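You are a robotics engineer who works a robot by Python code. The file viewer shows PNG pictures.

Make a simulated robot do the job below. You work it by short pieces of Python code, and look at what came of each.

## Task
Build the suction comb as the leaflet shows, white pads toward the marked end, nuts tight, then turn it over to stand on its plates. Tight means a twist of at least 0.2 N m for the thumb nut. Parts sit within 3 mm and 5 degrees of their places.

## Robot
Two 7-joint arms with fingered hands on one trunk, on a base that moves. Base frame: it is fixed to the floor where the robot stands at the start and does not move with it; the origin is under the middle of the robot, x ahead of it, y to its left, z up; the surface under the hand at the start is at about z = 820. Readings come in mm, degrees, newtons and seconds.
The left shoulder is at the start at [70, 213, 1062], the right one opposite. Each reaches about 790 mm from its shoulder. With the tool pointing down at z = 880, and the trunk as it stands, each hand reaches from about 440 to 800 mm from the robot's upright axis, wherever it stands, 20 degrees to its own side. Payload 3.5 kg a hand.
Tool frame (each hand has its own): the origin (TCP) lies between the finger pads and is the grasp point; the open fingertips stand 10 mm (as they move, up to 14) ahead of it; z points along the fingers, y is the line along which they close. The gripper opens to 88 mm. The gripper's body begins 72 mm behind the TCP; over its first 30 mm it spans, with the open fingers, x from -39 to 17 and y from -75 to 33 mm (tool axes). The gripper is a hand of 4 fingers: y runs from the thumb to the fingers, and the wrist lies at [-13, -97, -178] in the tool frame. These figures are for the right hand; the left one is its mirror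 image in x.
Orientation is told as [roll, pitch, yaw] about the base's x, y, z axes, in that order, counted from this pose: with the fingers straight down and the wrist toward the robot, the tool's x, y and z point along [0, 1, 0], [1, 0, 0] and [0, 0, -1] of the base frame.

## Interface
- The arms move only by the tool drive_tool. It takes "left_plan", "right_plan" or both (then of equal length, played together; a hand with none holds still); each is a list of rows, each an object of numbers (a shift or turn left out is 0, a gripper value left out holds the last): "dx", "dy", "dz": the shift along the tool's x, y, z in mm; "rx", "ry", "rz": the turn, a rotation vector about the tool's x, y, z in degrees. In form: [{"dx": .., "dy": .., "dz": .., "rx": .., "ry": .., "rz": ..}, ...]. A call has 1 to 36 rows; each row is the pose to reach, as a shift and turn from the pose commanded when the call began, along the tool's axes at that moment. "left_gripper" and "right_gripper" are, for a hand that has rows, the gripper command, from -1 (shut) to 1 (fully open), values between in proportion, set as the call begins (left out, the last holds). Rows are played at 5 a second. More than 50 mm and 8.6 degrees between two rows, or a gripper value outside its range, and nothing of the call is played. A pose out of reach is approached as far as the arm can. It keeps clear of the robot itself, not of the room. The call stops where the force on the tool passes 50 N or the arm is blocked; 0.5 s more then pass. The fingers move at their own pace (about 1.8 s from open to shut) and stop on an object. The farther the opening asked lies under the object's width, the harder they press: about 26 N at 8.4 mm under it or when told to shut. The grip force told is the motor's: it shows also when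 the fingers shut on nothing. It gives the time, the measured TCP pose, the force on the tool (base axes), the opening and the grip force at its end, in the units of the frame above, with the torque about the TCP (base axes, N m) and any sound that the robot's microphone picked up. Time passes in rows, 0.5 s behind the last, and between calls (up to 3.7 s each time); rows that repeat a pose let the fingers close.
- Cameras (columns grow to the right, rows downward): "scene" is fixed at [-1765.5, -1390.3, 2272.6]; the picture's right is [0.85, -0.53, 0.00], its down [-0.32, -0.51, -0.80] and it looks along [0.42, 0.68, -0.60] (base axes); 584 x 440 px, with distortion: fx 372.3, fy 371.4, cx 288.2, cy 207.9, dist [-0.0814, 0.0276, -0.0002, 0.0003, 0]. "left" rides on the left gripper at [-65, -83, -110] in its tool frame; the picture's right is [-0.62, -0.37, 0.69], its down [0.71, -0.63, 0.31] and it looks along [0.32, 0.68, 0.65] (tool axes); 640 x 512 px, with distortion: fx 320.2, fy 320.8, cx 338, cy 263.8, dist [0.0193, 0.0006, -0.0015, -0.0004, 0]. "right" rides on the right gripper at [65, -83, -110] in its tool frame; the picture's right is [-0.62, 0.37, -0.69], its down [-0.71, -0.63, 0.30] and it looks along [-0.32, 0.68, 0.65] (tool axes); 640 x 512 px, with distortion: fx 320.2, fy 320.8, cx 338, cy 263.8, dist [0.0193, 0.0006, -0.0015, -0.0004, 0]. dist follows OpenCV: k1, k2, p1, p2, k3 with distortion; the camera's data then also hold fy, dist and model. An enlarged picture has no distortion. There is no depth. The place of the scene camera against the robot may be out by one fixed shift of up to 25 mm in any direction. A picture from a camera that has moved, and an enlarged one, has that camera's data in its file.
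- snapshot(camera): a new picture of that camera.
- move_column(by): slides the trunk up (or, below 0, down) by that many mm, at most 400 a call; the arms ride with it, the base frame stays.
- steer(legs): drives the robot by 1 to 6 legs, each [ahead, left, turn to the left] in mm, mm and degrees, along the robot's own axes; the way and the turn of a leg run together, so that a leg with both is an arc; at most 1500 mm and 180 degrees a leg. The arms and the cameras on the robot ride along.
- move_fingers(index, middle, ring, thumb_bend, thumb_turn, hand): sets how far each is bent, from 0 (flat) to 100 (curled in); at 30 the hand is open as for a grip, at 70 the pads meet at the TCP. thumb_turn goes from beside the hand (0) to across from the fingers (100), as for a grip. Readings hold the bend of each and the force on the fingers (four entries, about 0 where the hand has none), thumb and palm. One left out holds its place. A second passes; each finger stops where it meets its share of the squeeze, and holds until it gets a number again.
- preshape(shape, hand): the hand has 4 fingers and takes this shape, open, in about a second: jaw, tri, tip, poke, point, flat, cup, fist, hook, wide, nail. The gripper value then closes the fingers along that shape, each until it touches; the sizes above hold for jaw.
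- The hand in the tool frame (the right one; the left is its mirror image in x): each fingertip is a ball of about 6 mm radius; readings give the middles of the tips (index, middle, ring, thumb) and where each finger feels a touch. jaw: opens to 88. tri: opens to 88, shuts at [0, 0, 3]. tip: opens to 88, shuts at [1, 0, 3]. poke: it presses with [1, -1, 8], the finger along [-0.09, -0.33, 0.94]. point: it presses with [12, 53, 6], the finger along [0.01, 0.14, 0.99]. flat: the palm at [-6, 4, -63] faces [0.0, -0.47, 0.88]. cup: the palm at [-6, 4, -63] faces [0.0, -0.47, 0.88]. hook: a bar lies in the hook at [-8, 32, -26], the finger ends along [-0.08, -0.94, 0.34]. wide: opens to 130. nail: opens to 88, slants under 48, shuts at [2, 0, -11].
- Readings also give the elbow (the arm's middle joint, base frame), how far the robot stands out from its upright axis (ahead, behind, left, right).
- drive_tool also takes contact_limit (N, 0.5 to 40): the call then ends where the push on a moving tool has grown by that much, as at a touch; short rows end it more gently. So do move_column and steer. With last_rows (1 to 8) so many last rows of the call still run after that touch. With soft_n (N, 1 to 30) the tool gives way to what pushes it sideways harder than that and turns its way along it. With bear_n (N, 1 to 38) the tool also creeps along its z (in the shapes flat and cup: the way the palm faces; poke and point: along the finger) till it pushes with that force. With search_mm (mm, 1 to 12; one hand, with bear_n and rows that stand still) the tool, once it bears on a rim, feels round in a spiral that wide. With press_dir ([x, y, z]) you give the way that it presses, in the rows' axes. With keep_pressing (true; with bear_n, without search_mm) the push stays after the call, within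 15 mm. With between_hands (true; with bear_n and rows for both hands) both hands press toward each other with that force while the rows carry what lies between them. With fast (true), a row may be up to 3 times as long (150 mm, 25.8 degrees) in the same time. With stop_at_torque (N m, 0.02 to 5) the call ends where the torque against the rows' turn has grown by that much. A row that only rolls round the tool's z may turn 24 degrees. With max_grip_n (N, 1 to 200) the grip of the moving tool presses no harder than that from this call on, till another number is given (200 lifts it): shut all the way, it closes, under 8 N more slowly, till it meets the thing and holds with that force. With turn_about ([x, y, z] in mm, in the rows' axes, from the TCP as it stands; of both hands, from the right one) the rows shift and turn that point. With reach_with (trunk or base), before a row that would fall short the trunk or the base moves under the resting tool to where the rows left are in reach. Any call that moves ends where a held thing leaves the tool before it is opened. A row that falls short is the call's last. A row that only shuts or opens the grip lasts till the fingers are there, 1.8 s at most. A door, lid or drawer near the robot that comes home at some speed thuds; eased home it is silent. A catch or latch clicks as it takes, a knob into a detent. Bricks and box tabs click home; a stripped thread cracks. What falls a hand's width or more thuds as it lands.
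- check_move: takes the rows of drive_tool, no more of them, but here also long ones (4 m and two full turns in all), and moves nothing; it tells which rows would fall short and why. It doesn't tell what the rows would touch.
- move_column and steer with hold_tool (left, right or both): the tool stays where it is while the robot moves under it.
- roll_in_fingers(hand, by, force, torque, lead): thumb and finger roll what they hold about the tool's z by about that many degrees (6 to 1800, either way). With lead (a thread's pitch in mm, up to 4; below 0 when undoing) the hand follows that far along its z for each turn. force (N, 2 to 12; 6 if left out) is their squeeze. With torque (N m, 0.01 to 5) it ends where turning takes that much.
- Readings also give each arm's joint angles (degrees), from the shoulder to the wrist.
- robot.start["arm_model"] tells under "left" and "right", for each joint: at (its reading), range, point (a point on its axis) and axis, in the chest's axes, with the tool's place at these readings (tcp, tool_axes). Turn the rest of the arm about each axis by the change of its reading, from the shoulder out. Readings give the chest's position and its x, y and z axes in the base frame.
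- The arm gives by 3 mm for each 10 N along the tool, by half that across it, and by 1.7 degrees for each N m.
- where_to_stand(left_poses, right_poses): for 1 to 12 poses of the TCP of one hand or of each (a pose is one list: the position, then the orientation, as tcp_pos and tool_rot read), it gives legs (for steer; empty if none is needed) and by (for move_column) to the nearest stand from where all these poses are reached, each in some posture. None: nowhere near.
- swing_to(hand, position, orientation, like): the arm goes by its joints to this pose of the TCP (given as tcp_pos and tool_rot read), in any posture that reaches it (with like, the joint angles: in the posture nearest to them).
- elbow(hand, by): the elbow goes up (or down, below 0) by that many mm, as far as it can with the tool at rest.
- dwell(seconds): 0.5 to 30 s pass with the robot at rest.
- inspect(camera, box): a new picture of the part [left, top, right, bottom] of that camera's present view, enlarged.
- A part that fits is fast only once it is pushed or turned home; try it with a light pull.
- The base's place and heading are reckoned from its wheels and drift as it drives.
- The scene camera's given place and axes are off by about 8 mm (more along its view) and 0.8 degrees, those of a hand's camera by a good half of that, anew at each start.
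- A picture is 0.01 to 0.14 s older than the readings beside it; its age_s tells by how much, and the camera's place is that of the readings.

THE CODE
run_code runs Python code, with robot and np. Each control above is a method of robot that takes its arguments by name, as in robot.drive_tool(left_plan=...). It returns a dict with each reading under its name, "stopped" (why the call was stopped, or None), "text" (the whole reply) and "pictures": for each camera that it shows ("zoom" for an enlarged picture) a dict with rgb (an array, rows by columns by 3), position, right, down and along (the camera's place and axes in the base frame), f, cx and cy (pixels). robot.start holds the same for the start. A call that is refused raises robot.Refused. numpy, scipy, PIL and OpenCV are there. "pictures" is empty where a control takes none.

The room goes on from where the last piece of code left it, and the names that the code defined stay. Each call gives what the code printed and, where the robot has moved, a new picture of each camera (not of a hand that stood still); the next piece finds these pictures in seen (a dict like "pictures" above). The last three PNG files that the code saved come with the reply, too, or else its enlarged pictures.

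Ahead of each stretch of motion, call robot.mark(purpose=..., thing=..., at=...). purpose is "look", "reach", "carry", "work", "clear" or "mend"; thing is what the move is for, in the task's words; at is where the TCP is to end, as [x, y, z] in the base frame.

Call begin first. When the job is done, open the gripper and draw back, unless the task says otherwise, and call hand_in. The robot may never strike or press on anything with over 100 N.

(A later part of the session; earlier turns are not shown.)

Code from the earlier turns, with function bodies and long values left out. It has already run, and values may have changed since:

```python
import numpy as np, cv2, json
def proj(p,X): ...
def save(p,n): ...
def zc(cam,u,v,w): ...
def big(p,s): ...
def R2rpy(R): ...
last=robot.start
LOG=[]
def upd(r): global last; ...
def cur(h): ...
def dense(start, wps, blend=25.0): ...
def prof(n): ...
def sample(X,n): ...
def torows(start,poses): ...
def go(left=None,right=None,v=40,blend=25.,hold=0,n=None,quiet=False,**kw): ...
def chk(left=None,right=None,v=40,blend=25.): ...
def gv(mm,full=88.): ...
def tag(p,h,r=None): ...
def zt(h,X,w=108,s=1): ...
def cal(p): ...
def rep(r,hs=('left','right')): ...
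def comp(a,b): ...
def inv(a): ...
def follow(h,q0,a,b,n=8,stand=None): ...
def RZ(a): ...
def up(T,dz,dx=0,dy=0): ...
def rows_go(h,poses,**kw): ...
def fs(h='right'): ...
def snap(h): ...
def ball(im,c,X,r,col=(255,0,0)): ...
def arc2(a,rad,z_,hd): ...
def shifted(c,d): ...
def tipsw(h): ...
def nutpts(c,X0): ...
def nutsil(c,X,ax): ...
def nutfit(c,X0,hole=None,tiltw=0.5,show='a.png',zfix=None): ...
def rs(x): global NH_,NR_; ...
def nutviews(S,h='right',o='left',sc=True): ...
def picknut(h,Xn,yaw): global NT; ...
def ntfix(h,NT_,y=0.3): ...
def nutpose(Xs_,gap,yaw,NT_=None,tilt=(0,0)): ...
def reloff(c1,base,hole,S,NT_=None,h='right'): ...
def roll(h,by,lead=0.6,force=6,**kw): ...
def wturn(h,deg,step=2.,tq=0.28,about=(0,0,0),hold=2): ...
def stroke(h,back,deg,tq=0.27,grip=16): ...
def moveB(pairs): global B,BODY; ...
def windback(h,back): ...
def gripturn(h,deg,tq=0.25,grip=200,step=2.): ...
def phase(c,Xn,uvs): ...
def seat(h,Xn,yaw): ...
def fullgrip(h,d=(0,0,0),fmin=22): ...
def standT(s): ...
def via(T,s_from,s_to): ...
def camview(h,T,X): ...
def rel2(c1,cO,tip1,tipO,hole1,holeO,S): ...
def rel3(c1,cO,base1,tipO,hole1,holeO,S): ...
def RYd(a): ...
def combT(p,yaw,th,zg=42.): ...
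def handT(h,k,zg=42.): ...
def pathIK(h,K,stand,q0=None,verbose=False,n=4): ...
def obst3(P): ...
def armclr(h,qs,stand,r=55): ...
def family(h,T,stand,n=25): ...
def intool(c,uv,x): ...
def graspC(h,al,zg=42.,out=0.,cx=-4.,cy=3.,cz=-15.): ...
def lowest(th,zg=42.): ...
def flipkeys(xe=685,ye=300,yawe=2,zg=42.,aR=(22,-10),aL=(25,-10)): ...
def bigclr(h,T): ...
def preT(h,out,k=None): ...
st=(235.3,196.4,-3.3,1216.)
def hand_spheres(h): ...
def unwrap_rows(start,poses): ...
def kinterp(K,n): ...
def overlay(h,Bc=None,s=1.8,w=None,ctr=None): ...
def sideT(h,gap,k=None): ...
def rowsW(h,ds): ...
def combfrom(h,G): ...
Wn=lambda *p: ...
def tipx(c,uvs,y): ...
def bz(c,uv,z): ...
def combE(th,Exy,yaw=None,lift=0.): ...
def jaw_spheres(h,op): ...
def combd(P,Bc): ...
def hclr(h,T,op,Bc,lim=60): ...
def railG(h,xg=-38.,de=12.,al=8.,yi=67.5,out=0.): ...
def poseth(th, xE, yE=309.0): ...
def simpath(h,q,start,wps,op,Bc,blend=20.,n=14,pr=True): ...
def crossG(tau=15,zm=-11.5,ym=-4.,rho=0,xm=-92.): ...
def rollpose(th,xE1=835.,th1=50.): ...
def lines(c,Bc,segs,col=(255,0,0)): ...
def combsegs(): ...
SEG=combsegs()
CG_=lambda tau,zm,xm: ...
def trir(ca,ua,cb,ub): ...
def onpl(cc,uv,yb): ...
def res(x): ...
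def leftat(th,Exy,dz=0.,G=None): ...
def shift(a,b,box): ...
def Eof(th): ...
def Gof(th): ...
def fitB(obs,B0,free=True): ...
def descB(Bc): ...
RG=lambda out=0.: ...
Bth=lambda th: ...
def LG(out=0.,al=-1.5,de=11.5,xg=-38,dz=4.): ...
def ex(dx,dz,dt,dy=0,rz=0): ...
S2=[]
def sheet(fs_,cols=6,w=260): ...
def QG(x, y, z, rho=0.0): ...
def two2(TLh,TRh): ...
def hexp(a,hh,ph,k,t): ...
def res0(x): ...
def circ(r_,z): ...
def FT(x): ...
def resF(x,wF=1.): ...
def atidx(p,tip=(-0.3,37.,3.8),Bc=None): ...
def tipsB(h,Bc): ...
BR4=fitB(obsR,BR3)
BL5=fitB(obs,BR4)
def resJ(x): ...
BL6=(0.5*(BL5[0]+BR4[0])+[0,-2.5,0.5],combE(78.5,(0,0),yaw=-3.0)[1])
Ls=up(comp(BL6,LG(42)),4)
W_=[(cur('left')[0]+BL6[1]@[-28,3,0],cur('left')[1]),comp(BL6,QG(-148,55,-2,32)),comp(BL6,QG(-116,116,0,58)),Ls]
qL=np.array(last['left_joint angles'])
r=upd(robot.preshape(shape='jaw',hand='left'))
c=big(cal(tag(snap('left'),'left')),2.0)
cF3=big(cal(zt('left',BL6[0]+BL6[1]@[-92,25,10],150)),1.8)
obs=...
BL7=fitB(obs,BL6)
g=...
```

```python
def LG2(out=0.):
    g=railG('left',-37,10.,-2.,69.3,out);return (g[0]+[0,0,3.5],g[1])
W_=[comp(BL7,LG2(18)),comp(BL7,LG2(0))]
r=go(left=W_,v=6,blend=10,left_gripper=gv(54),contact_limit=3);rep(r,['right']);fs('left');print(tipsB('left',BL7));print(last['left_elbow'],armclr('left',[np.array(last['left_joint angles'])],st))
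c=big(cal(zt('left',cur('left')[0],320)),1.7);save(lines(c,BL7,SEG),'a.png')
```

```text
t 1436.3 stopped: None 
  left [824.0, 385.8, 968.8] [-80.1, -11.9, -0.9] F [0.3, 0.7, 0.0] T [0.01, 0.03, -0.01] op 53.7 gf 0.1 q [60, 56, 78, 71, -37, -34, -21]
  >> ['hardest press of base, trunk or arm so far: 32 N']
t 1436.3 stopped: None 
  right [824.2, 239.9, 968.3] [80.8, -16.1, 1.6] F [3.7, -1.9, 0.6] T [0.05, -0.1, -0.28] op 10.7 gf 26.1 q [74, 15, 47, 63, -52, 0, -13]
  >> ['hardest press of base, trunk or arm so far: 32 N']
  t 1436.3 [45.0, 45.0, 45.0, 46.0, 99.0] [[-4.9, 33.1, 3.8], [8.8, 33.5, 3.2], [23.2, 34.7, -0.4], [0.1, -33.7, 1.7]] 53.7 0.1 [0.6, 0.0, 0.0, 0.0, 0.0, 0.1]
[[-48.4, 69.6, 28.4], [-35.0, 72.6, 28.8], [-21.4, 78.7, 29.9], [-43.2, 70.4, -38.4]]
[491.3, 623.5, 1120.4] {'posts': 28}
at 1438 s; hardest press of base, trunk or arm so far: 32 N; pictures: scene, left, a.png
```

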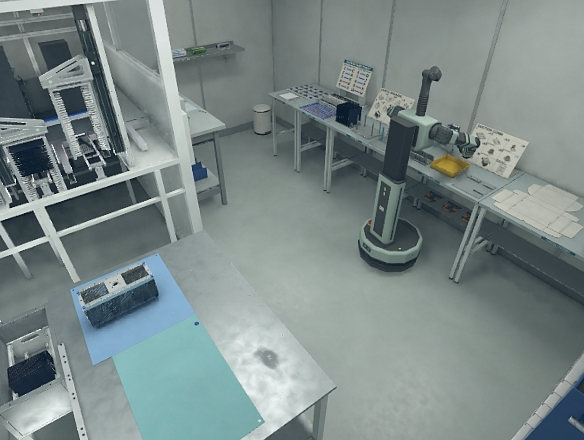

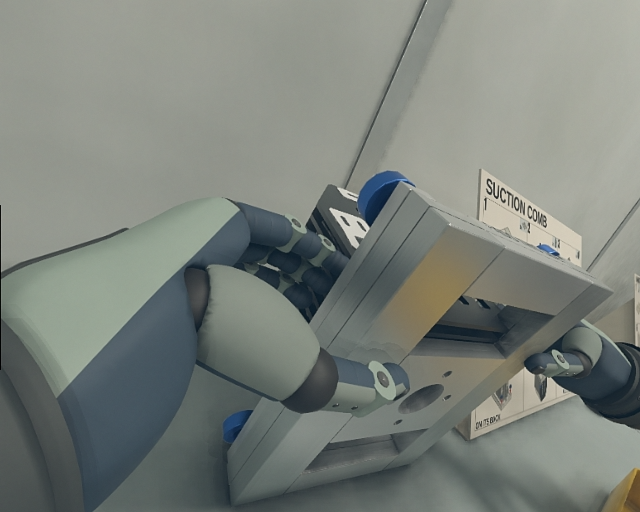

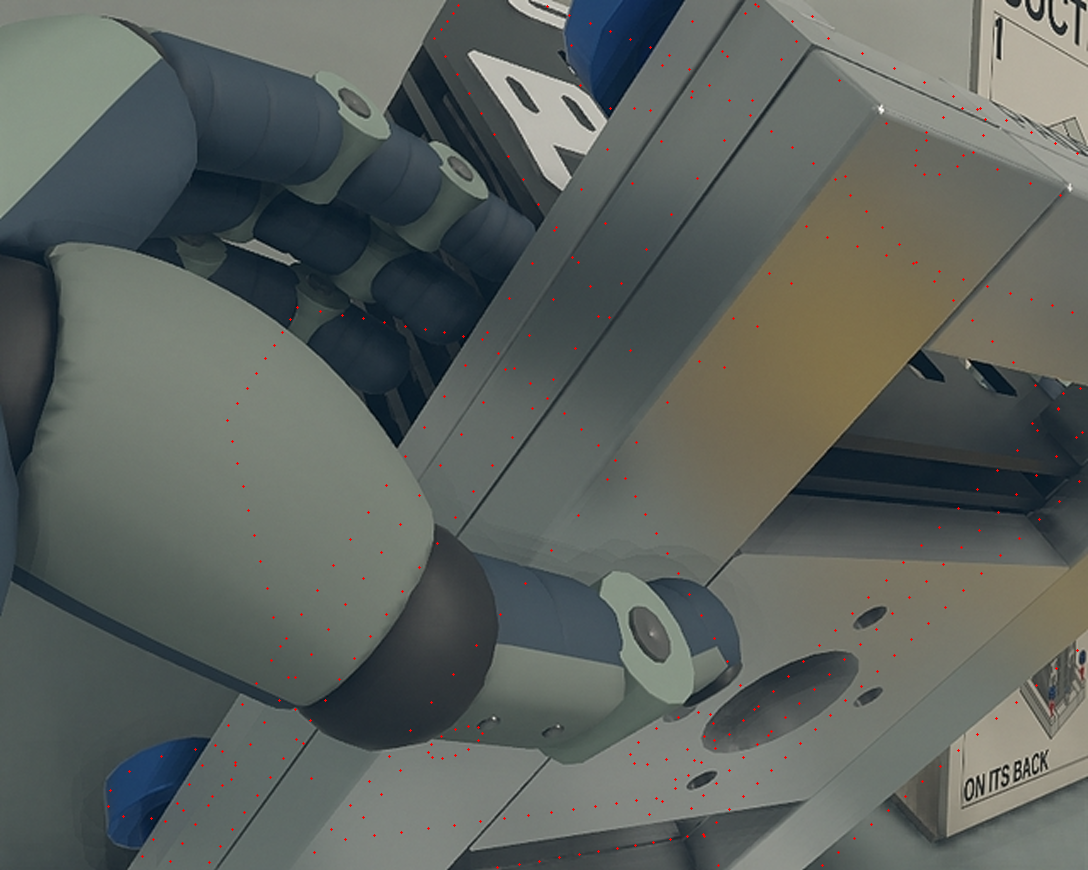

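```python
T_=cur('left')
r=rows_go('left',[T_,T_],left_gripper=-1.,max_grip_n=200);fs('left')
c=big(cal(zt('left',cur('left')[0],320)),1.7)
r=upd(robot.dwell(seconds=0.5));rep(r);fs('left');fs('right')
print([l for l in r['text'].split('\n') if 'touch' in l])
c=big(cal(tag(snap('left'),'left')),2.0);save(c,'a.png')
cA=big(cal(tag(snap('right'),'right')),2.0);save(cA,'b.png')
```

```text
t 1443.7 stopped: None 
  left [823.0, 395.1, 966.2] [-80.2, -11.6, -0.6] F [-2.2, 20.7, -0.5] T [-0.07, 0.06, -0.08] op 1.4 gf 26.0 q [60, 56, 78, 71, -37, -34, -20]
  >> ['hardest press of base, trunk or arm so far: 32 N']
  t 1443.7 [62.0, 72.0, 73.0, 55.0, 99.0] [[-6.3, 8.9, 4.8], [9.5, -1.3, 2.6], [21.9, -2.7, -1.6], [-1.5, -23.0, 3.2]] 1.4 26.0 [0.0, 0.0, 0.0, 0.1, 0.0, 0.1]
t 1444.2 stopped: None 
  left [825.6, 388.8, 967.1] [-80.0, -11.7, -0.9] F [4.5, 10.6, -1.6] T [0.14, -0.06, -0.01] op 0.7 gf 25.9 q [60, 56, 78, 71, -37, -34, -21]
  right [824.0, 235.1, 964.7] [80.4, -15.8, 1.9] F [2.5, -10.7, 0.7] T [-0.05, -0.08, -0.31] op 2.2 gf 25.7 q [75, 16, 46, 64, -52, 0, -13]
  >> ['hardest press of base, trunk or arm so far: 32 N']
  t 1444.2 [79.0, 77.0, 74.0, 77.0, 100.0] [[-2.2, -16.5, -6.6], [8.1, -10.4, -5.0], [22.0, -2.7, -3.1], [0.3, 15.8, -11.7]] 0.7 25.9 [0.0, 0.0, 0.0, 0.1, 0.0, 0.0]
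  t 1444.2 [69.0, 71.0, 71.0, 55.0, 97.0] [[5.2, 3.8, 3.9], [-8.6, 3.6, 4.1], [-22.9, 2.9, 0.7], [4.8, -28.7, 3.0]] 2.2 25.7 [0.0, 0.1, 0.0, 0.1, 0.1, 0.1]
[]
at 1445 s; hardest press of base, trunk or arm so far: 32 N; pictures: scene, right, left, a.png, b.png
```

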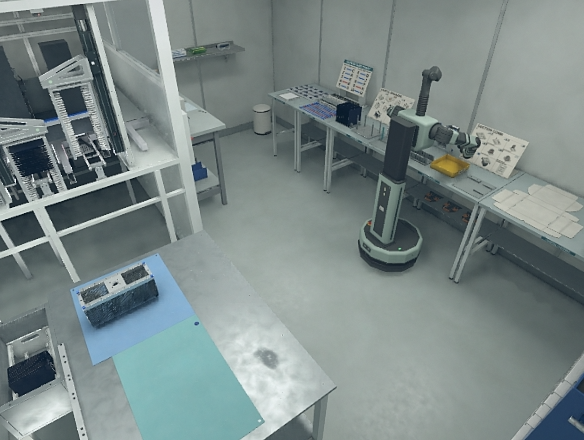

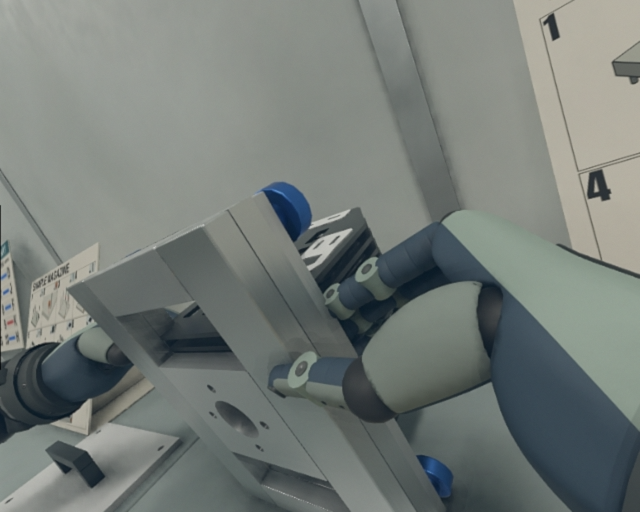

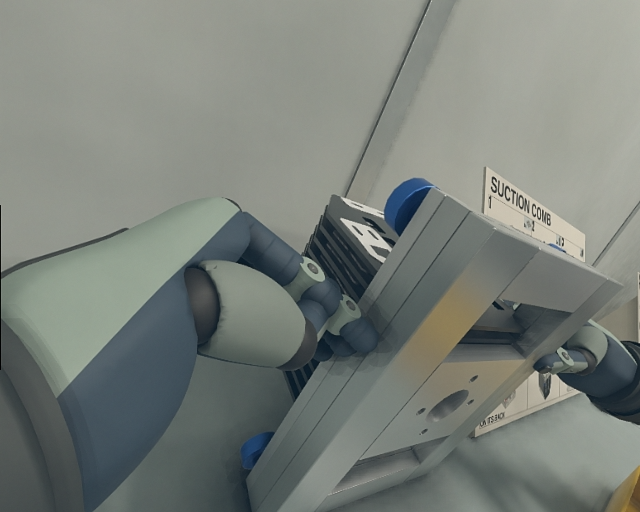

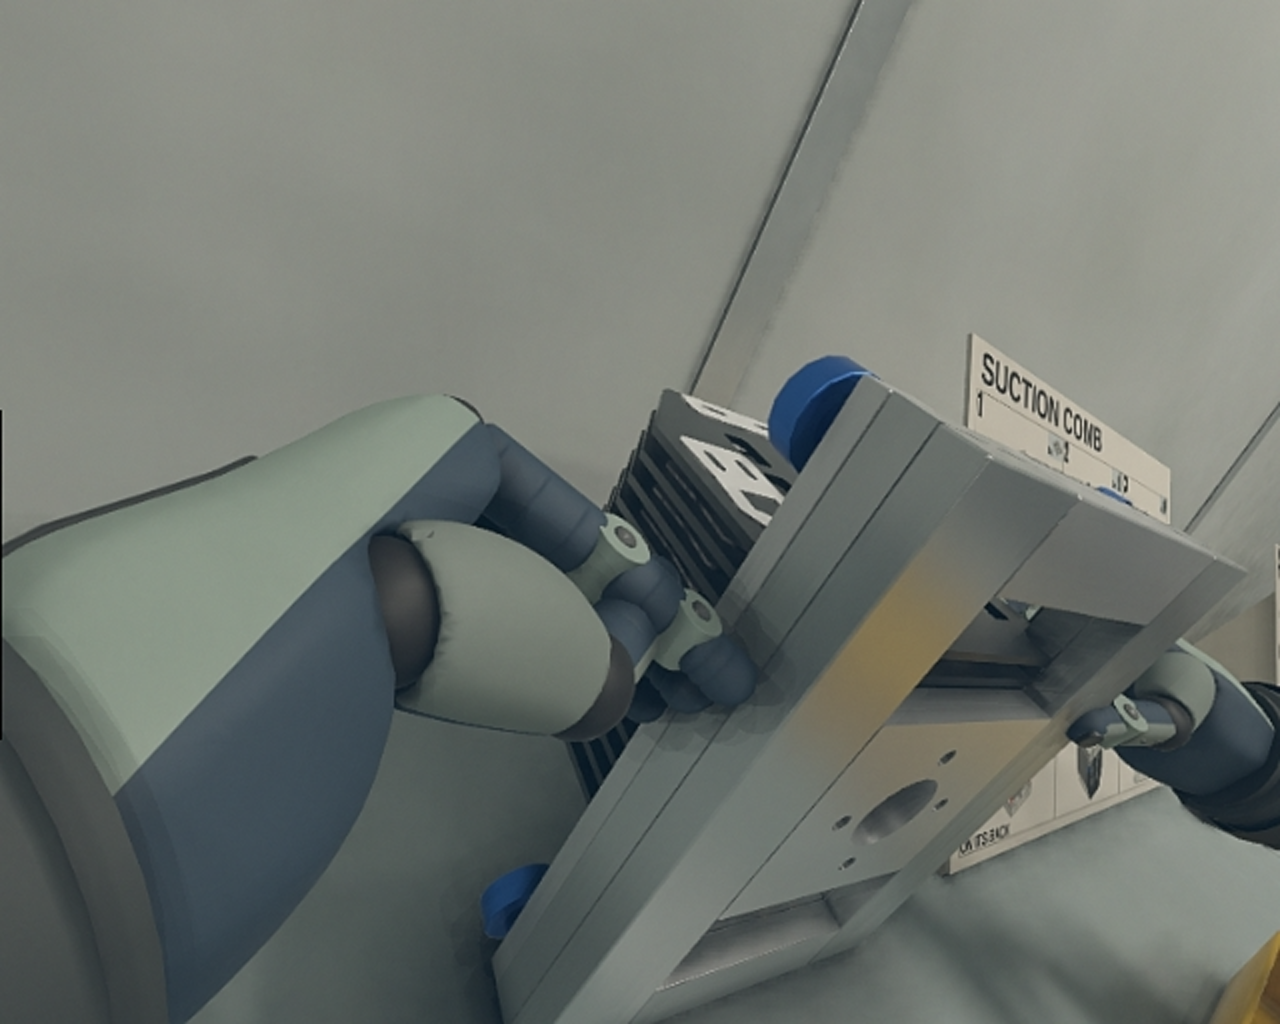

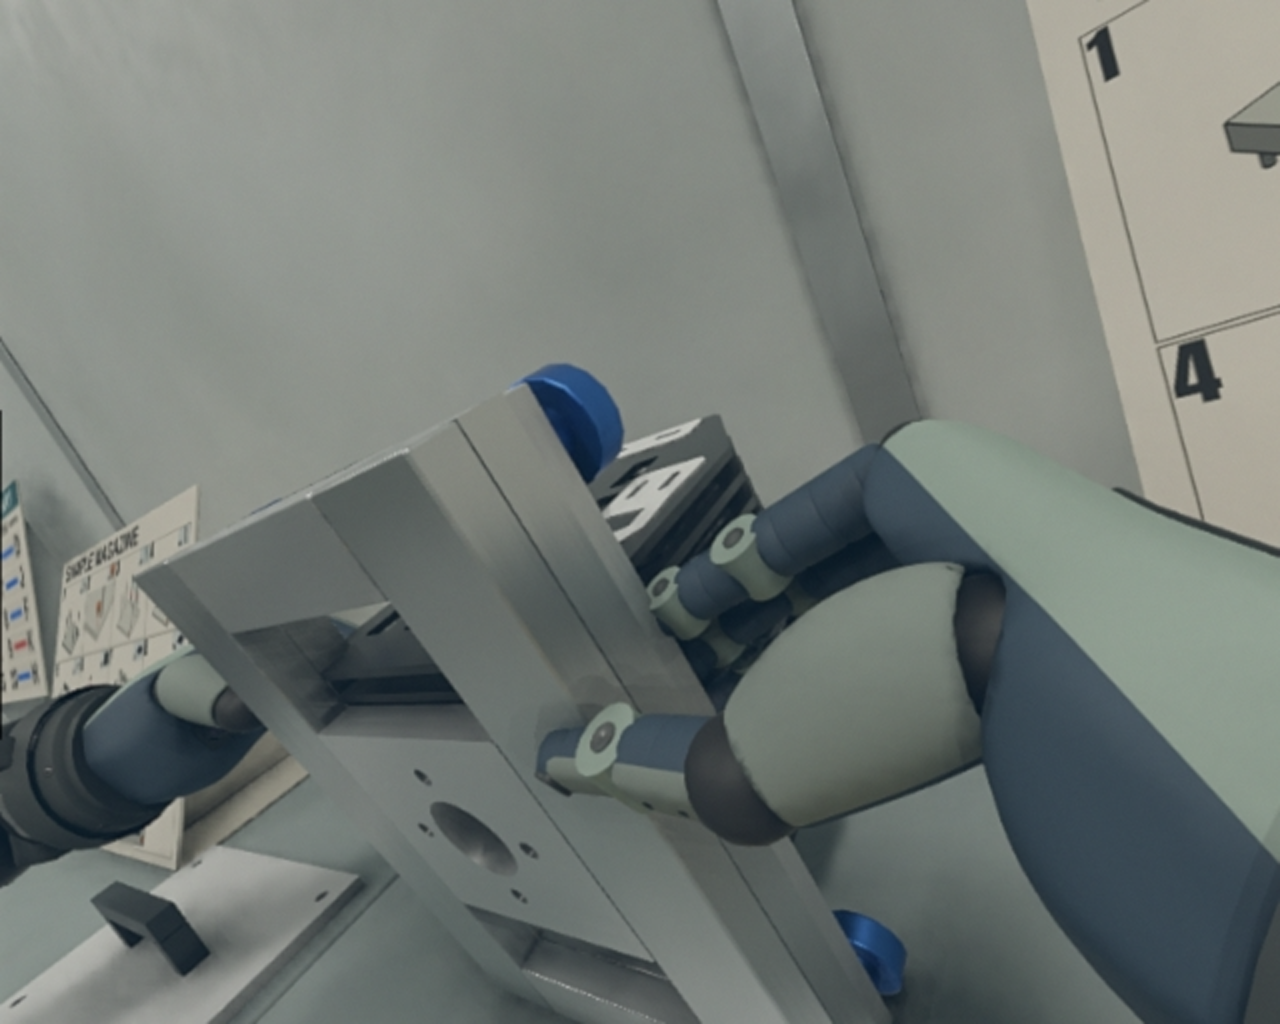

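```python
obsR=[(cA,(-104.3,-80,-24.4),(406,453)),(cA,(-104.3,80,-24.4),(135,579)),(cA,(-104.3,-43.5,-24.4),(309,496)),(cA,(-104.3,-80,7.3),(524,385)),(cA,(-54.3,-32.5,137),(718,415)),(cA,(-79.6,43.5,-24.4),(231,632)),(cA,(-79.6,-43.5,-24.4),(391,602)),(cA,(0,0,-24.4),(473,838))]
BR5=fitB(obsR,BR4);print(tipsB('right',BR5))
obsL=[(c,(-104.3,80,7.3),(866,374)),(c,(-104.3,80,-24.4),(990,457)),(c,(-104.3,43.5,-24.4),(1080,497)),(c,(-104.3,-80,-24.4),(1246,571)),(c,(0,0,-24.4),(896,814)),(c,(-54.3,32.5,137),(666,389)),(c,(-79.6,43.5,-24.4),(996,596)),(c,(-79.6,-43.5,-24.4),(1149,625)),(c,(104.3,80,7.3),(493,958))]
BL8=fitB(obsL,BL7);print(tipsB('left',BL8))
z=zc('scene',*proj(snap('scene'),[850,300,900]),98);save(big(z,1.7),'a.png')
cR=big(cal(zt('right',BR5[0]+BR5[1]@[-35,-80,0],200)),1.6);im=cR['rgb'].astype(float);save(np.clip((im/255)**0.6*255,0,255).astype(np.uint8),'b.png')
cL=big(cal(zt('left',BL8[0]+BL8[1]@[-40,-72,-28],107)),1.4);save(cL,'c.png')
```

```text
res mrad [ 0.3  0.7  1.8 -0.4 -1.   4.9  8.6 -4.4 -5.3  0.8  3.7  0.7 -9.9 -1.6
  0.3 -0.8]
centre [825.9 310.6 926.3] theta 82.5 yaw 0.0 roll 0.1 edge [[815.4, 230.7, 819.5], [815.4, 390.7, 819.8]]
[[-43.5, -70.6, 6.1], [-29.9, -72.6, 7.9], [-16.4, -78.3, 9.3], [-38.5, -72.6, -26.0]]
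res mrad [-2.1  1.8 -2.  -1.   3.2  1.8  3.1  1.2 -1.6 -2.2  2.9 -0.2  3.6 -1.3
 -6.  -2.3 -0.6  2. ]
centre [826.7 307.  928.1] theta 82.6 yaw 0.4 roll -0.1 edge [[816.6, 226.8, 821.7], [815.4, 386.8, 821.4]]
[[-40.9, 88.2, -12.0], [-31.0, 88.3, -5.1], [-17.5, 88.6, 3.6], [-41.7, 92.9, 20.4]]
at 1445 s; hardest press of base, trunk or arm so far: 32 N; pictures: a.png, b.png, c.png
```

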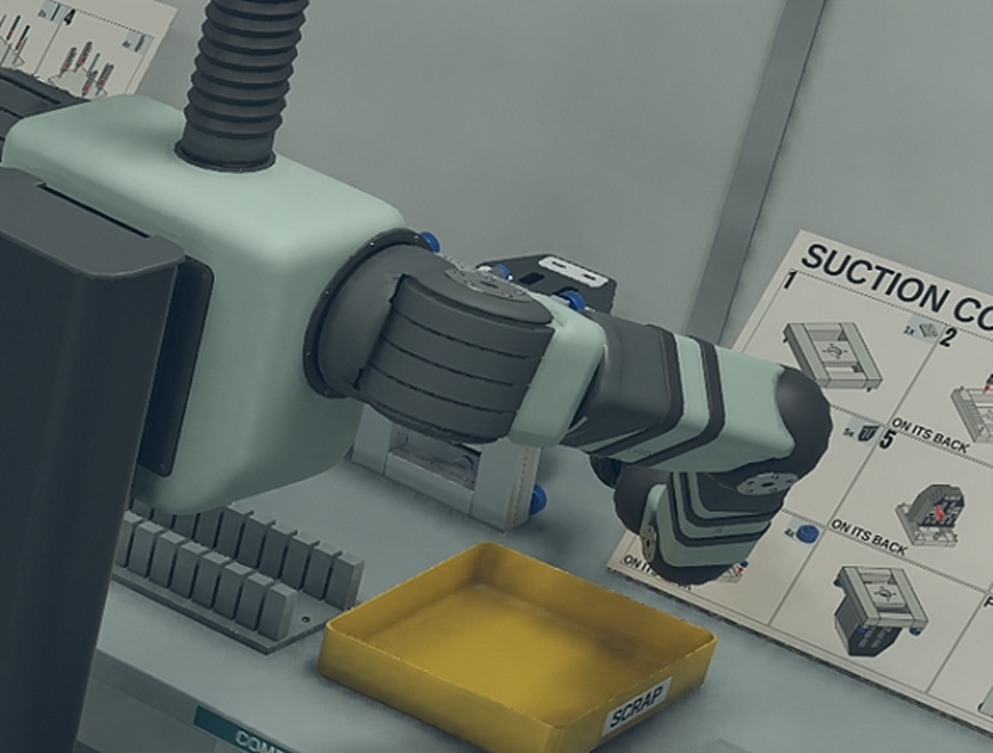

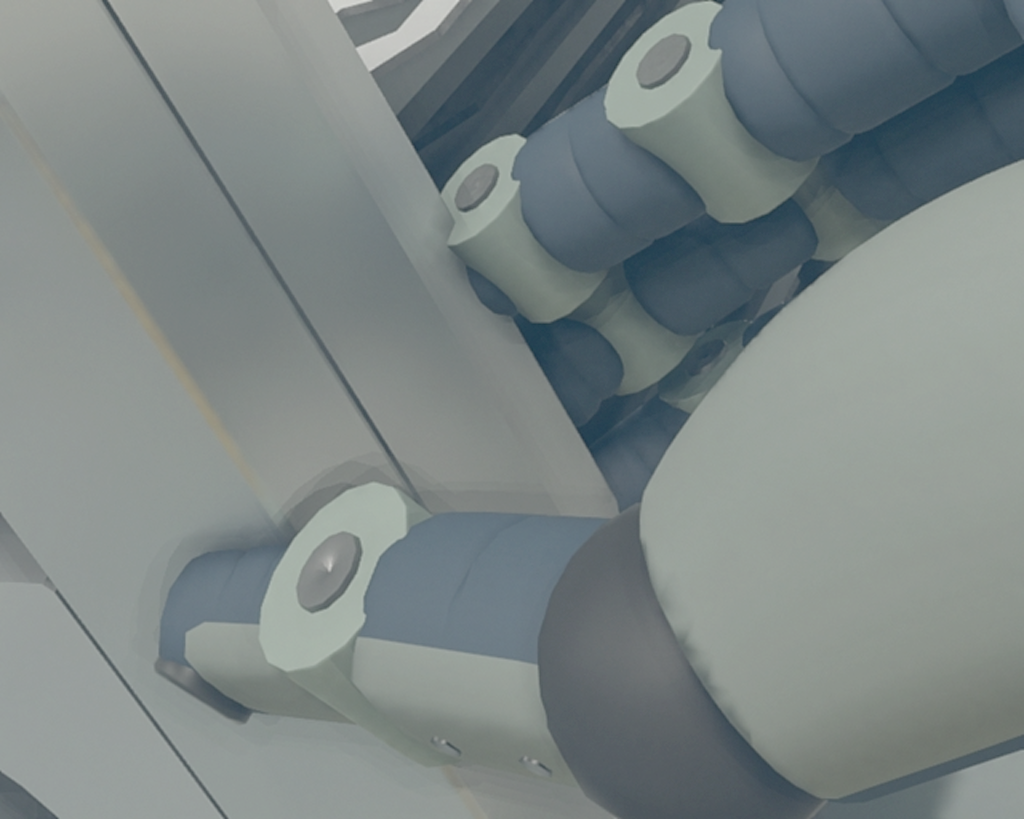

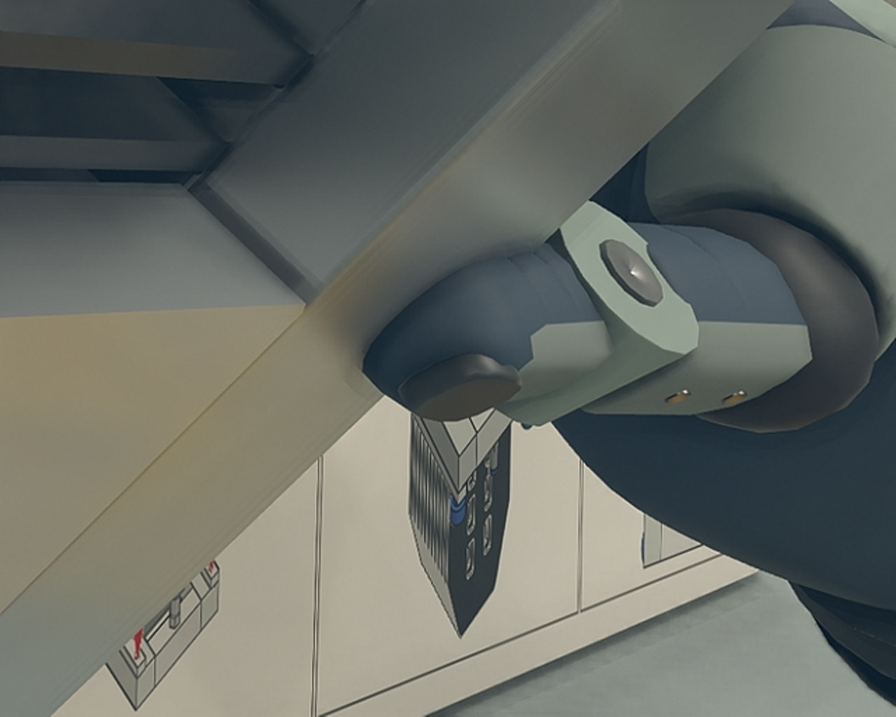

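```python
r=upd(robot.dwell(seconds=0.5));print(r['text'])
for r_ in LOG[-9:]: print(r_['time_s'],r_['right_finger forces'],r_['right_bend'],r_['right_fingertips'],r_['right_wrist_force'])
```

```text
time_s: 1445.0
left_tcp_pos: [823.6, 390.8, 964.1]
left_tool_rot: [-79.9, -11.7, -0.9]
left_wrist_force: [2.0, 8.8, -4.6]
left_mean force: [1.95, 9.94, -3.26]
left_torque: [-0.06, -0.08, -0.17]
left_opening: 0.1
left_finger_force: 26.0
left_shape: jaw
left_bend: [78.0, 76.0, 73.0, 77.0, 100.0]
left_finger forces: [0.6, 2.0, 0.2, 0.0, 0.1, 0.0]
left_fingertips: [[-2.7, -16.6, -6.0], [8.3, -9.3, -4.4], [21.8, -1.4, -2.5], [1.3, 15.0, -11.1]]
left_touch: [[-6.4, -17.1, -0.4], [5.5, -8.5, 1.4], -, -]
left_joint angles: [60.2, 56.2, 77.7, 70.7, -36.8, -34.4, -20.8]
left_elbow: [488.6, 628.9, 1118.6]
right_tcp_pos: [823.8, 235.2, 965.1]
right_tool_rot: [80.3, -15.9, 2.1]
right_wrist_force: [0.7, -7.9, 0.6]
right_mean force: [2.5, -9.91, -0.3]
right_torque: [-0.05, 0.0, 0.06]
right_opening: 1.6
right_finger_force: 26.2
right_shape: jaw
right_bend: [69.0, 71.0, 71.0, 55.0, 97.0]
right_finger forces: [16.4, 7.2, 0.2, 0.0, 29.0, 0.0]
right_fingertips: [[5.2, 3.8, 3.9], [-8.6, 3.6, 4.1], [-22.9, 2.9, 0.7], [4.8, -28.7, 3.0]]
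right_touch: [[4.8, 3.1, 3.9], [-8.0, 2.1, 5.5], -, [4.7, -27.3, 2.4]]
right_joint angles: [74.8, 15.5, 46.4, 63.6, -51.6, -0.4, -13.2]
right_elbow: [563.7, -93.5, 1120.4]
trunk travel left (down, up): [-779.0, 61.0]
robot x, y, heading: [233.2, 196.8, -3.3]
stands out: [629.0, 265.0, 510.0, 347.0]
chest position: [240.5, 198.4, 1215.3]
chest axes: [[0.9984, -0.0556, -0.0051], [0.0556, 0.9985, -0.0014], [0.0052, 0.0011, 1.0]]
hardest press of base, trunk or arm so far: 32 N
1402.4 [0.3, 0.0, 0.1, 0.1, 29.2, 0.0] [67.0, 67.0, 65.0, 55.0, 98.0] [[6.6, 8.4, 4.2], [-9.4, 8.9, 3.7], [-24.3, 9.5, 3.3], [3.3, -30.7, 3.2]] [2.0, -3.5, 4.7]
1409.6 [0.0, 0.0, 0.0, 0.0, 27.3, 0.0] [63.0, 65.0, 65.0, 55.0, 97.0] [[5.7, 10.9, 4.8], [-9.9, 10.0, 5.0], [-24.3, 9.5, 3.3], [5.4, -29.1, 2.9]] [9.7, -1.0, -0.6]
1413.8 [2.7, 0.1, 0.1, 0.0, 29.3, 0.0] [63.0, 66.0, 65.0, 55.0, 97.0] [[5.7, 10.9, 4.8], [-10.1, 10.1, 4.7], [-24.3, 9.5, 3.3], [5.4, -29.1, 2.9]] [3.6, -1.2, 0.0]
1427.7 [2.9, 0.0, 0.0, 0.0, 29.2, 0.0] [63.0, 66.0, 65.0, 55.0, 97.0] [[5.7, 10.9, 4.8], [-10.1, 10.1, 4.7], [-24.3, 9.5, 3.3], [5.4, -29.1, 2.9]] [3.7, -1.2, 0.7]
1429.0 [3.0, 0.0, 0.0, 0.0, 29.3, 0.0] [63.0, 66.0, 65.0, 55.0, 97.0] [[5.7, 10.9, 4.8], [-10.1, 10.1, 4.7], [-24.3, 9.5, 3.3], [5.4, -29.1, 2.9]] [3.4, -0.2, 1.5]
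1436.3 [3.3, 0.1, 0.1, 0.0, 29.2, 0.0] [63.0, 66.0, 65.0, 55.0, 97.0] [[5.7, 10.9, 4.8], [-10.1, 10.1, 4.7], [-24.3, 9.5, 3.3], [5.4, -29.1, 2.9]] [3.7, -1.9, 0.6]
1443.7 [0.0, 0.0, 0.0, 0.0, 0.0, 0.1] [68.0, 70.0, 71.0, 55.0, 97.0] [[5.4, 5.5, 4.1], [-9.3, 4.2, 5.2], [-22.9, 2.9, 0.7], [4.7, -28.3, 3.3]] [6.2, -12.6, -0.7]
1444.2 [0.0, 0.1, 0.0, 0.1, 0.1, 0.1] [69.0, 71.0, 71.0, 55.0, 97.0] [[5.2, 3.8, 3.9], [-8.6, 3.6, 4.1], [-22.9, 2.9, 0.7], [4.8, -28.7, 3.0]] [2.5, -10.7, 0.7]
1445.0 [16.4, 7.2, 0.2, 0.0, 29.0, 0.0] [69.0, 71.0, 71.0, 55.0, 97.0] [[5.2, 3.8, 3.9], [-8.6, 3.6, 4.1], [-22.9, 2.9, 0.7], [4.8, -28.7, 3.0]] [0.7, -7.9, 0.6]
at 1445 s; hardest press of base, trunk or arm so far: 32 N; pictures: scene
```

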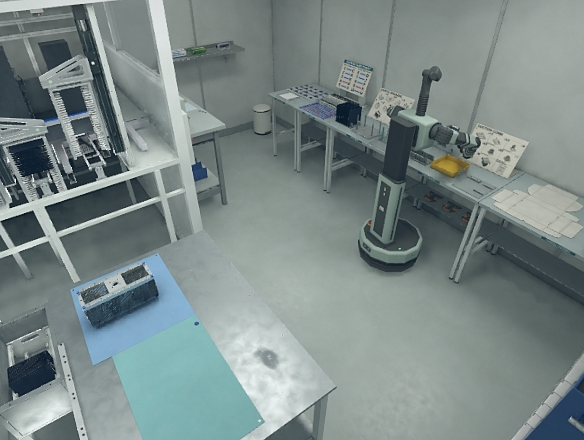

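```python
ER5=np.array([815.6,310.7]);YW=0.1
Bth=lambda th:combE(th,ER5,yaw=YW)
TRn=cur('right');gp=np.array([-41.,-73,-10])
n=9;u=prof(n);PR=[]
P0=Bth(82.5)[0]+Bth(82.5)[1]@gp
for k,s_ in enumerate(u):
    Bk=Bth(82.5+7.5*s_);Pk=Bk[0]+Bk[1]@gp;Rk=RZ(YW)@RYd(13*s_)@RZ(-YW)
    PR.append((Pk+Rk@(TRn[0]-P0)+[0,-4*min(1,(k+1)/2),-0.5*s_],Rk@TRn[1]))
B90=combE(90,ER5+[0,-3.7],yaw=0.3)
def LG3(out=0.):
    g=railG('left',-35,3.,-2.,69.8,out);return (g[0]+[0,0,1.0],g[1])
g=LG3();print([(g[0]+g[1]@np.array(t)).round(1).tolist() for t in((-5,20,3.2),(9,20,3.5),(23,20,1),(0,-24,2.5))])
Ls=up(comp(B90,LG3(28)),5)
TLn=cur('left');a1=up(TLn,2,0,24)
PL=[up(TLn,0,0,13),up(TLn,1,0,22)]+sample(dense(a1,[Ls]),n-2)
q,t_,m_,e_=follow('left',np.array(last['left_joint angles']),TLn,comp(B90,LG3(0)),4,st);print(q.round(),armclr('left',[q],st),hclr('left',comp(B90,LG3(0)),54,B90))
q,t_,m_,e_=follow('left',np.array(last['left_joint angles']),TLn,Ls,4,st);print(q.round(),armclr('left',[q],st))
for a,b in zip(PL,PR): print(a[0].round(1),R2rpy(a[1]).round(1),b[0].round(1),R2rpy(b[1]).round(1))
print(hclr('right',PR[-1],30,B90))
plB=dict(left_plan=torows(TLn,PL),right_plan=torows(TRn,PR))
```

```text
[[-45.8, 70.2, 12.4], [-31.8, 70.7, 12.4], [-18.0, 73.9, 12.3], [-40.8, 69.7, -31.6]]
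[ 62.  53.  73.  69. -38. -30.  -6.] {'posts': 24} {'rail': (10.1, 15), 'bar': (11.7, 10), 'cross': (43.3, 15), 'stack': (1.9, 0), 'nut': (27.0, 0), 'posts': (56.4, 22), 'handle': (58.3, 22)}
[ 62.  55.  74.  66. -39. -34.  -3.] {'posts': 28}
[823.6 403.8 964.1] [-79.9 -11.7  -0.9] [824.6 233.2 965. ] [ 80.3 -15.4   2.1]
[823.6 412.8 965.1] [-79.9 -11.7  -0.9] [826.4 231.2 964.7] [ 80.4 -14.1   2.1]
[824.1 414.4 966.5] [-80.4 -11.   -0.7] [829.2 231.2 964.2] [ 80.4 -12.2   2.1]
[825.1 413.4 967.3] [-81.4  -9.4  -0.1] [832.1 231.2 963.6] [ 80.5 -10.1   2.1]
[826.7 411.9 968.5] [-83.   -6.8   0.6] [835.1 231.2 963. ] [80.6 -8.1  2. ]
[828.3 410.4 969.7] [-84.6  -4.3   1.3] [838.  231.2 962.3] [80.6 -6.   2. ]
[829.7 409.1 970.8] [-85.9  -2.    1.9] [840.4 231.2 961.6] [80.7 -4.3  2. ]
[830.5 408.3 971.5] [-86.7  -0.6   2.2] [841.9 231.2 961.3] [80.7 -3.3  2. ]
[830.8 408.  971.7] [-87.   -0.1   2.3] [842.4 231.2 961.1] [80.8 -2.9  2. ]
{'rail': (-11.2, 15), 'bar': (9.1, 0), 'cross': (45.2, 0), 'stack': (2.5, 0), 'nut': (29.2, 1), 'tray': (58.4, 22), 'leaflet': (24.0, 14)}
at 1445 s; hardest press of base, trunk or arm so far: 32 N; pictures: none, as the robot has not moved
```

```python
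robot.mark(purpose='mend',thing='left rail of the suction comb',at=[float(x) for x in comp(B90,LG3(0))[0].round()])
r=upd(robot.drive_tool(**plB,left_gripper=gv(54)));rep(r);fs('left');fs('right');print(last['left_elbow'],armclr('left',[np.array(last['left_joint angles'])],st))
print([l for l in r['text'].split('\n') if 'touch' in l])
c=big(cal(tag(snap('left'),'left')),2.0);save(lines(c,B90,SEG),'a.png')
cA=big(cal(tag(snap('right'),'right')),2.0);save(lines(cA,B90,SEG),'b.png')
```

```text
t 1447.4 stopped: None 
  left [831.4, 402.5, 974.6] [-87.4, -0.4, 2.5] F [0.2, 0.0, 0.3] T [0.0, -0.04, -0.02] op 52.0 gf 0.1 q [57, 58, 84, 72, -31, -34, -10]
  right [842.0, 236.6, 961.6] [81.0, -3.0, 1.7] F [3.8, -0.1, -2.6] T [-0.17, -0.2, -0.54] op 1.1 gf 26.0 q [78, 16, 48, 63, -41, -2, -1]
  >> ['hardest press of base, trunk or arm so far: 32 N']
  t 1447.4 [45.0, 46.0, 46.0, 48.0, 100.0] [[-5.6, 32.7, 3.2], [9.7, 32.4, 4.5], [22.9, 32.7, 0.0], [0.3, -34.4, 1.5]] 52.0 0.1 [0.0, 0.0, 0.0, 0.1, 0.0, 0.0]
  t 1447.4 [69.0, 70.0, 71.0, 55.0, 96.0] [[5.2, 3.8, 3.9], [-8.6, 3.6, 4.1], [-22.9, 2.9, 0.7], [6.1, -29.2, 3.3]] 1.1 26.0 [0.0, 0.1, 0.0, 0.0, 0.0, 0.1]
[479.5, 632.9, 1114.9] {'posts': 28}
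[]
at 1450 s; hardest press of base, trunk or arm so far: 32 N; pictures: scene, right, left, a.png, b.png
```

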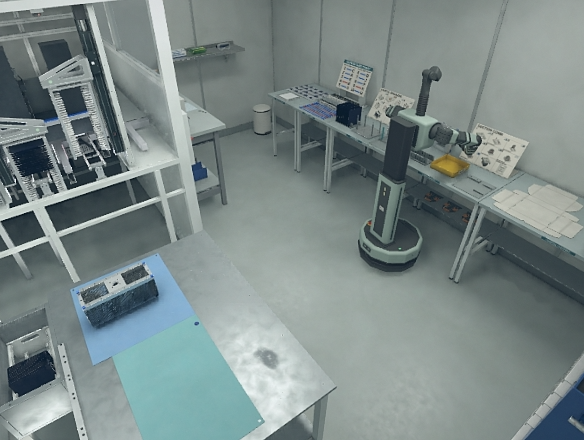

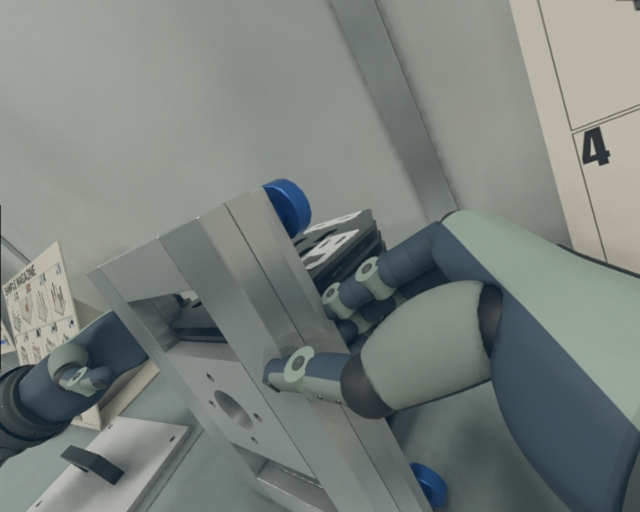

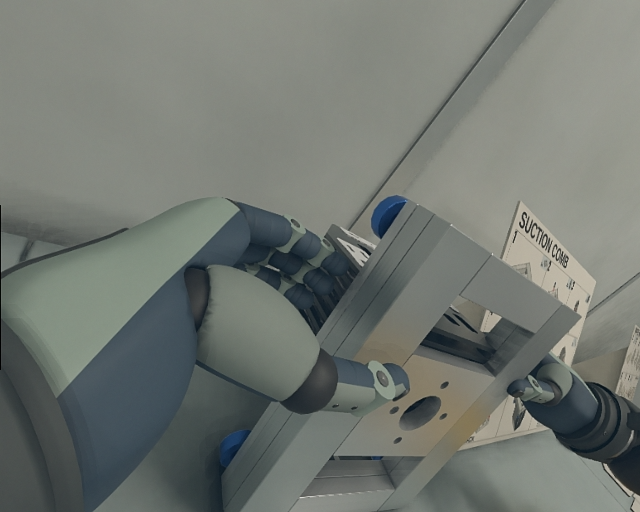

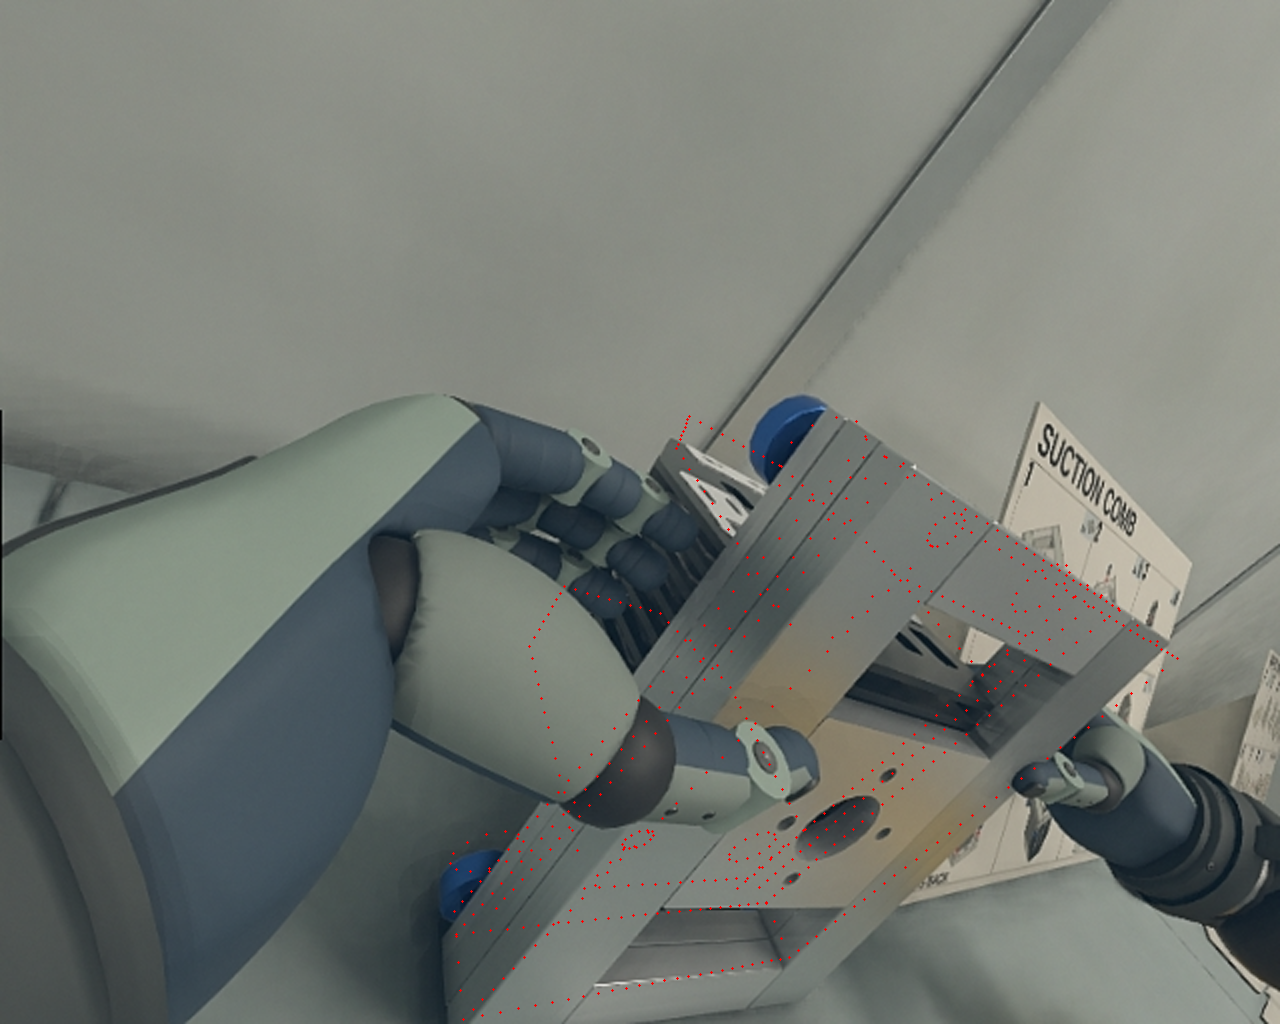

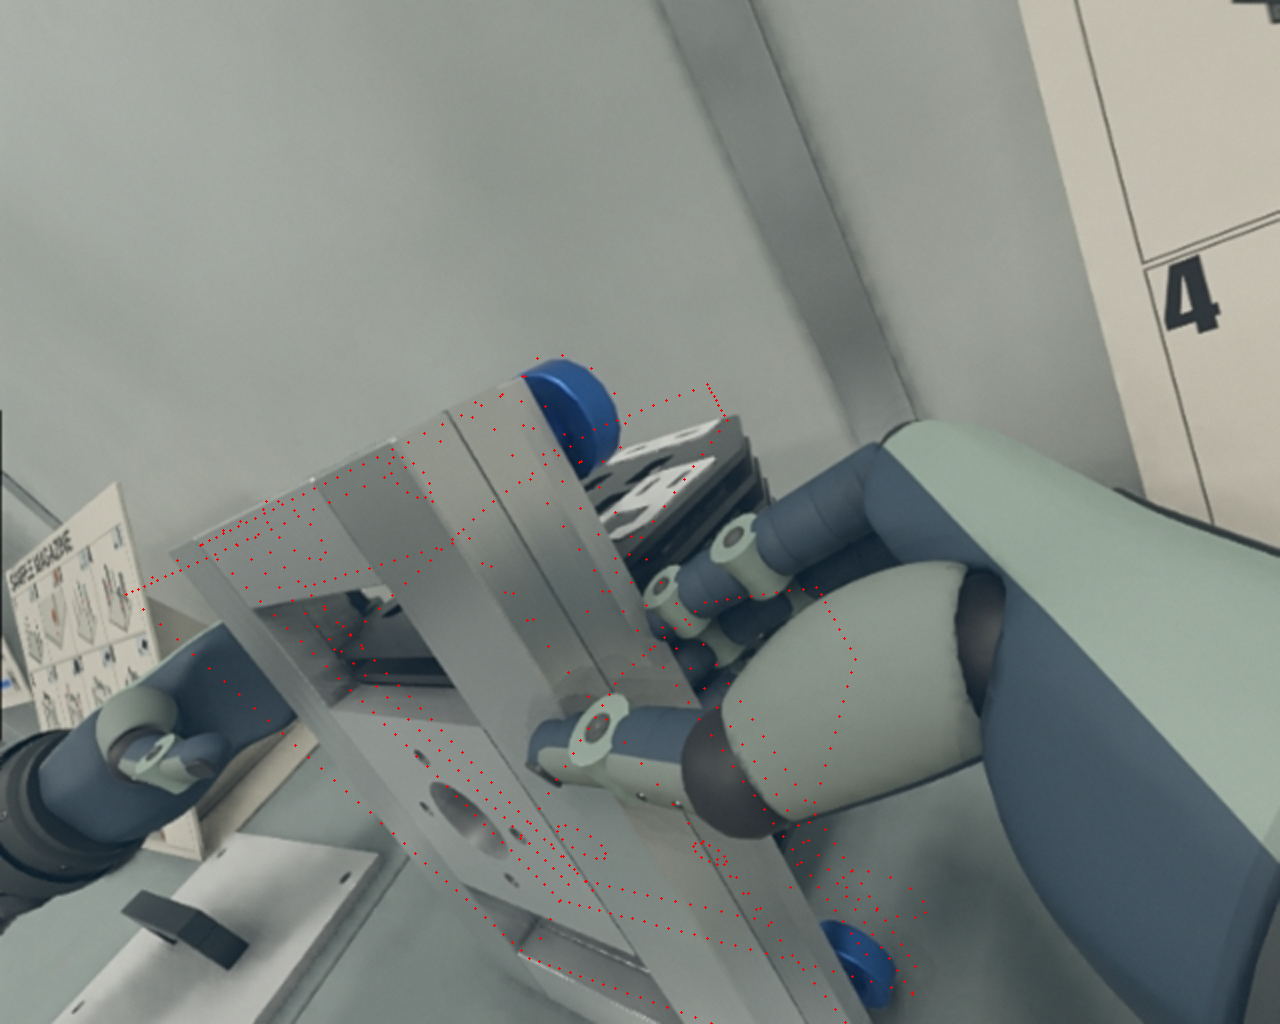

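```python
obsR=[(cA,(-104.3,-80,-24.4),(392,441)),(cA,(-104.3,80,-24.4),(170,553)),(cA,(-104.3,-43.5,-24.4),(313,480)),(cA,(-104.3,-80,7.3),(522,377)),(cA,(-54.3,-32.5,137),(737,416)),(cA,(-79.6,43.5,-24.4),(252,608)),(cA,(-79.6,-43.5,-24.4),(385,586)),(cA,(0,0,-24.4),(468,820))]
BR6=fitB(obsR,B90);print(tipsB('right',BR6))
obsL=[(c,(-104.3,80,7.3),(828,409)),(c,(-104.3,80,-24.4),(915,467)),(c,(-104.3,43.5,-24.4),(999,523)),(c,(-104.3,-80,-24.4),(1168,641)),(c,(0,0,-24.4),(838,827)),(c,(-54.3,32.5,137),(671,439)),(c,(-79.6,43.5,-24.4),(924,603)),(c,(-79.6,-43.5,-24.4),(1077,675)),(c,(104.3,80,7.3),(443,936)),(c,(104.3,-80,-24.4),(799,1001))]
BL9=fitB(obsL,B90);print(tipsB('left',BL9))
r=upd(robot.dwell(seconds=0.5));rep(r);fs('right')
c2=big(cal(tag(snap('left'),'left')),2.0);print('drift',shift(c,c2,(780,450,1150,900)))
```

```text
res mrad [ 1.4  0.3  1.2 -0.8 -3.   3.7  5.1 -1.4 -3.5  0.4  2.9 -0.1 -6.2 -2.9
  1.5  0.7]
centre [838.9 314.5 925. ] theta 97.5 yaw -4.0 roll -0.3 edge [[795.7, 236.8, 825.2], [806.7, 396.5, 824.4]]
[[-42.1, -72.7, 6.1], [-28.6, -74.5, 8.6], [-15.2, -80.0, 10.9], [-37.1, -76.4, -26.3]]
res mrad [ 1.4 -2.2 -3.1 -1.9 -2.3  2.5  0.9  3.  -1.2  0.8  4.9 -2.   6.8  1.
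 -7.1 -1.9 -2.3  2.8  4.9 -2.6]
centre [837.7 312.  925. ] theta 95.8 yaw -3.0 roll 0.2 edge [[798.7, 234.3, 823.4], [807.0, 394.1, 824.0]]
[[-56.9, 90.0, 16.2], [-41.6, 89.3, 17.6], [-28.7, 94.4, 18.8], [-43.8, 85.5, -49.8]]
t 1454.7 stopped: None 
  left [831.5, 402.3, 974.6] [-87.4, -0.5, 2.5] F [-0.5, -0.8, -0.1] T [0.0, 0.0, -0.01] op 52.0 gf 0.3 q [57, 58, 84, 72, -31, -34, -10]
  right [840.1, 235.7, 960.5] [82.0, -2.4, 1.6] F [0.4, -2.1, -1.9] T [0.29, 0.05, -0.2] op 1.2 gf 26.5 q [77, 15, 48, 63, -42, -3, 0]
  >> ['hardest press of base, trunk or arm so far: 32 N']
  t 1454.7 [67.0, 71.0, 71.0, 56.0, 93.0] [[5.5, 5.0, 4.6], [-9.4, 1.4, 2.9], [-23.8, 1.4, 0.5], [11.9, -26.8, 2.8]] 1.2 26.5 [19.3, 9.0, 0.1, 0.0, 30.2, 0.1]
drift [1.44 0.11]
at 1456 s; hardest press of base, trunk or arm so far: 32 N; pictures: scene
```

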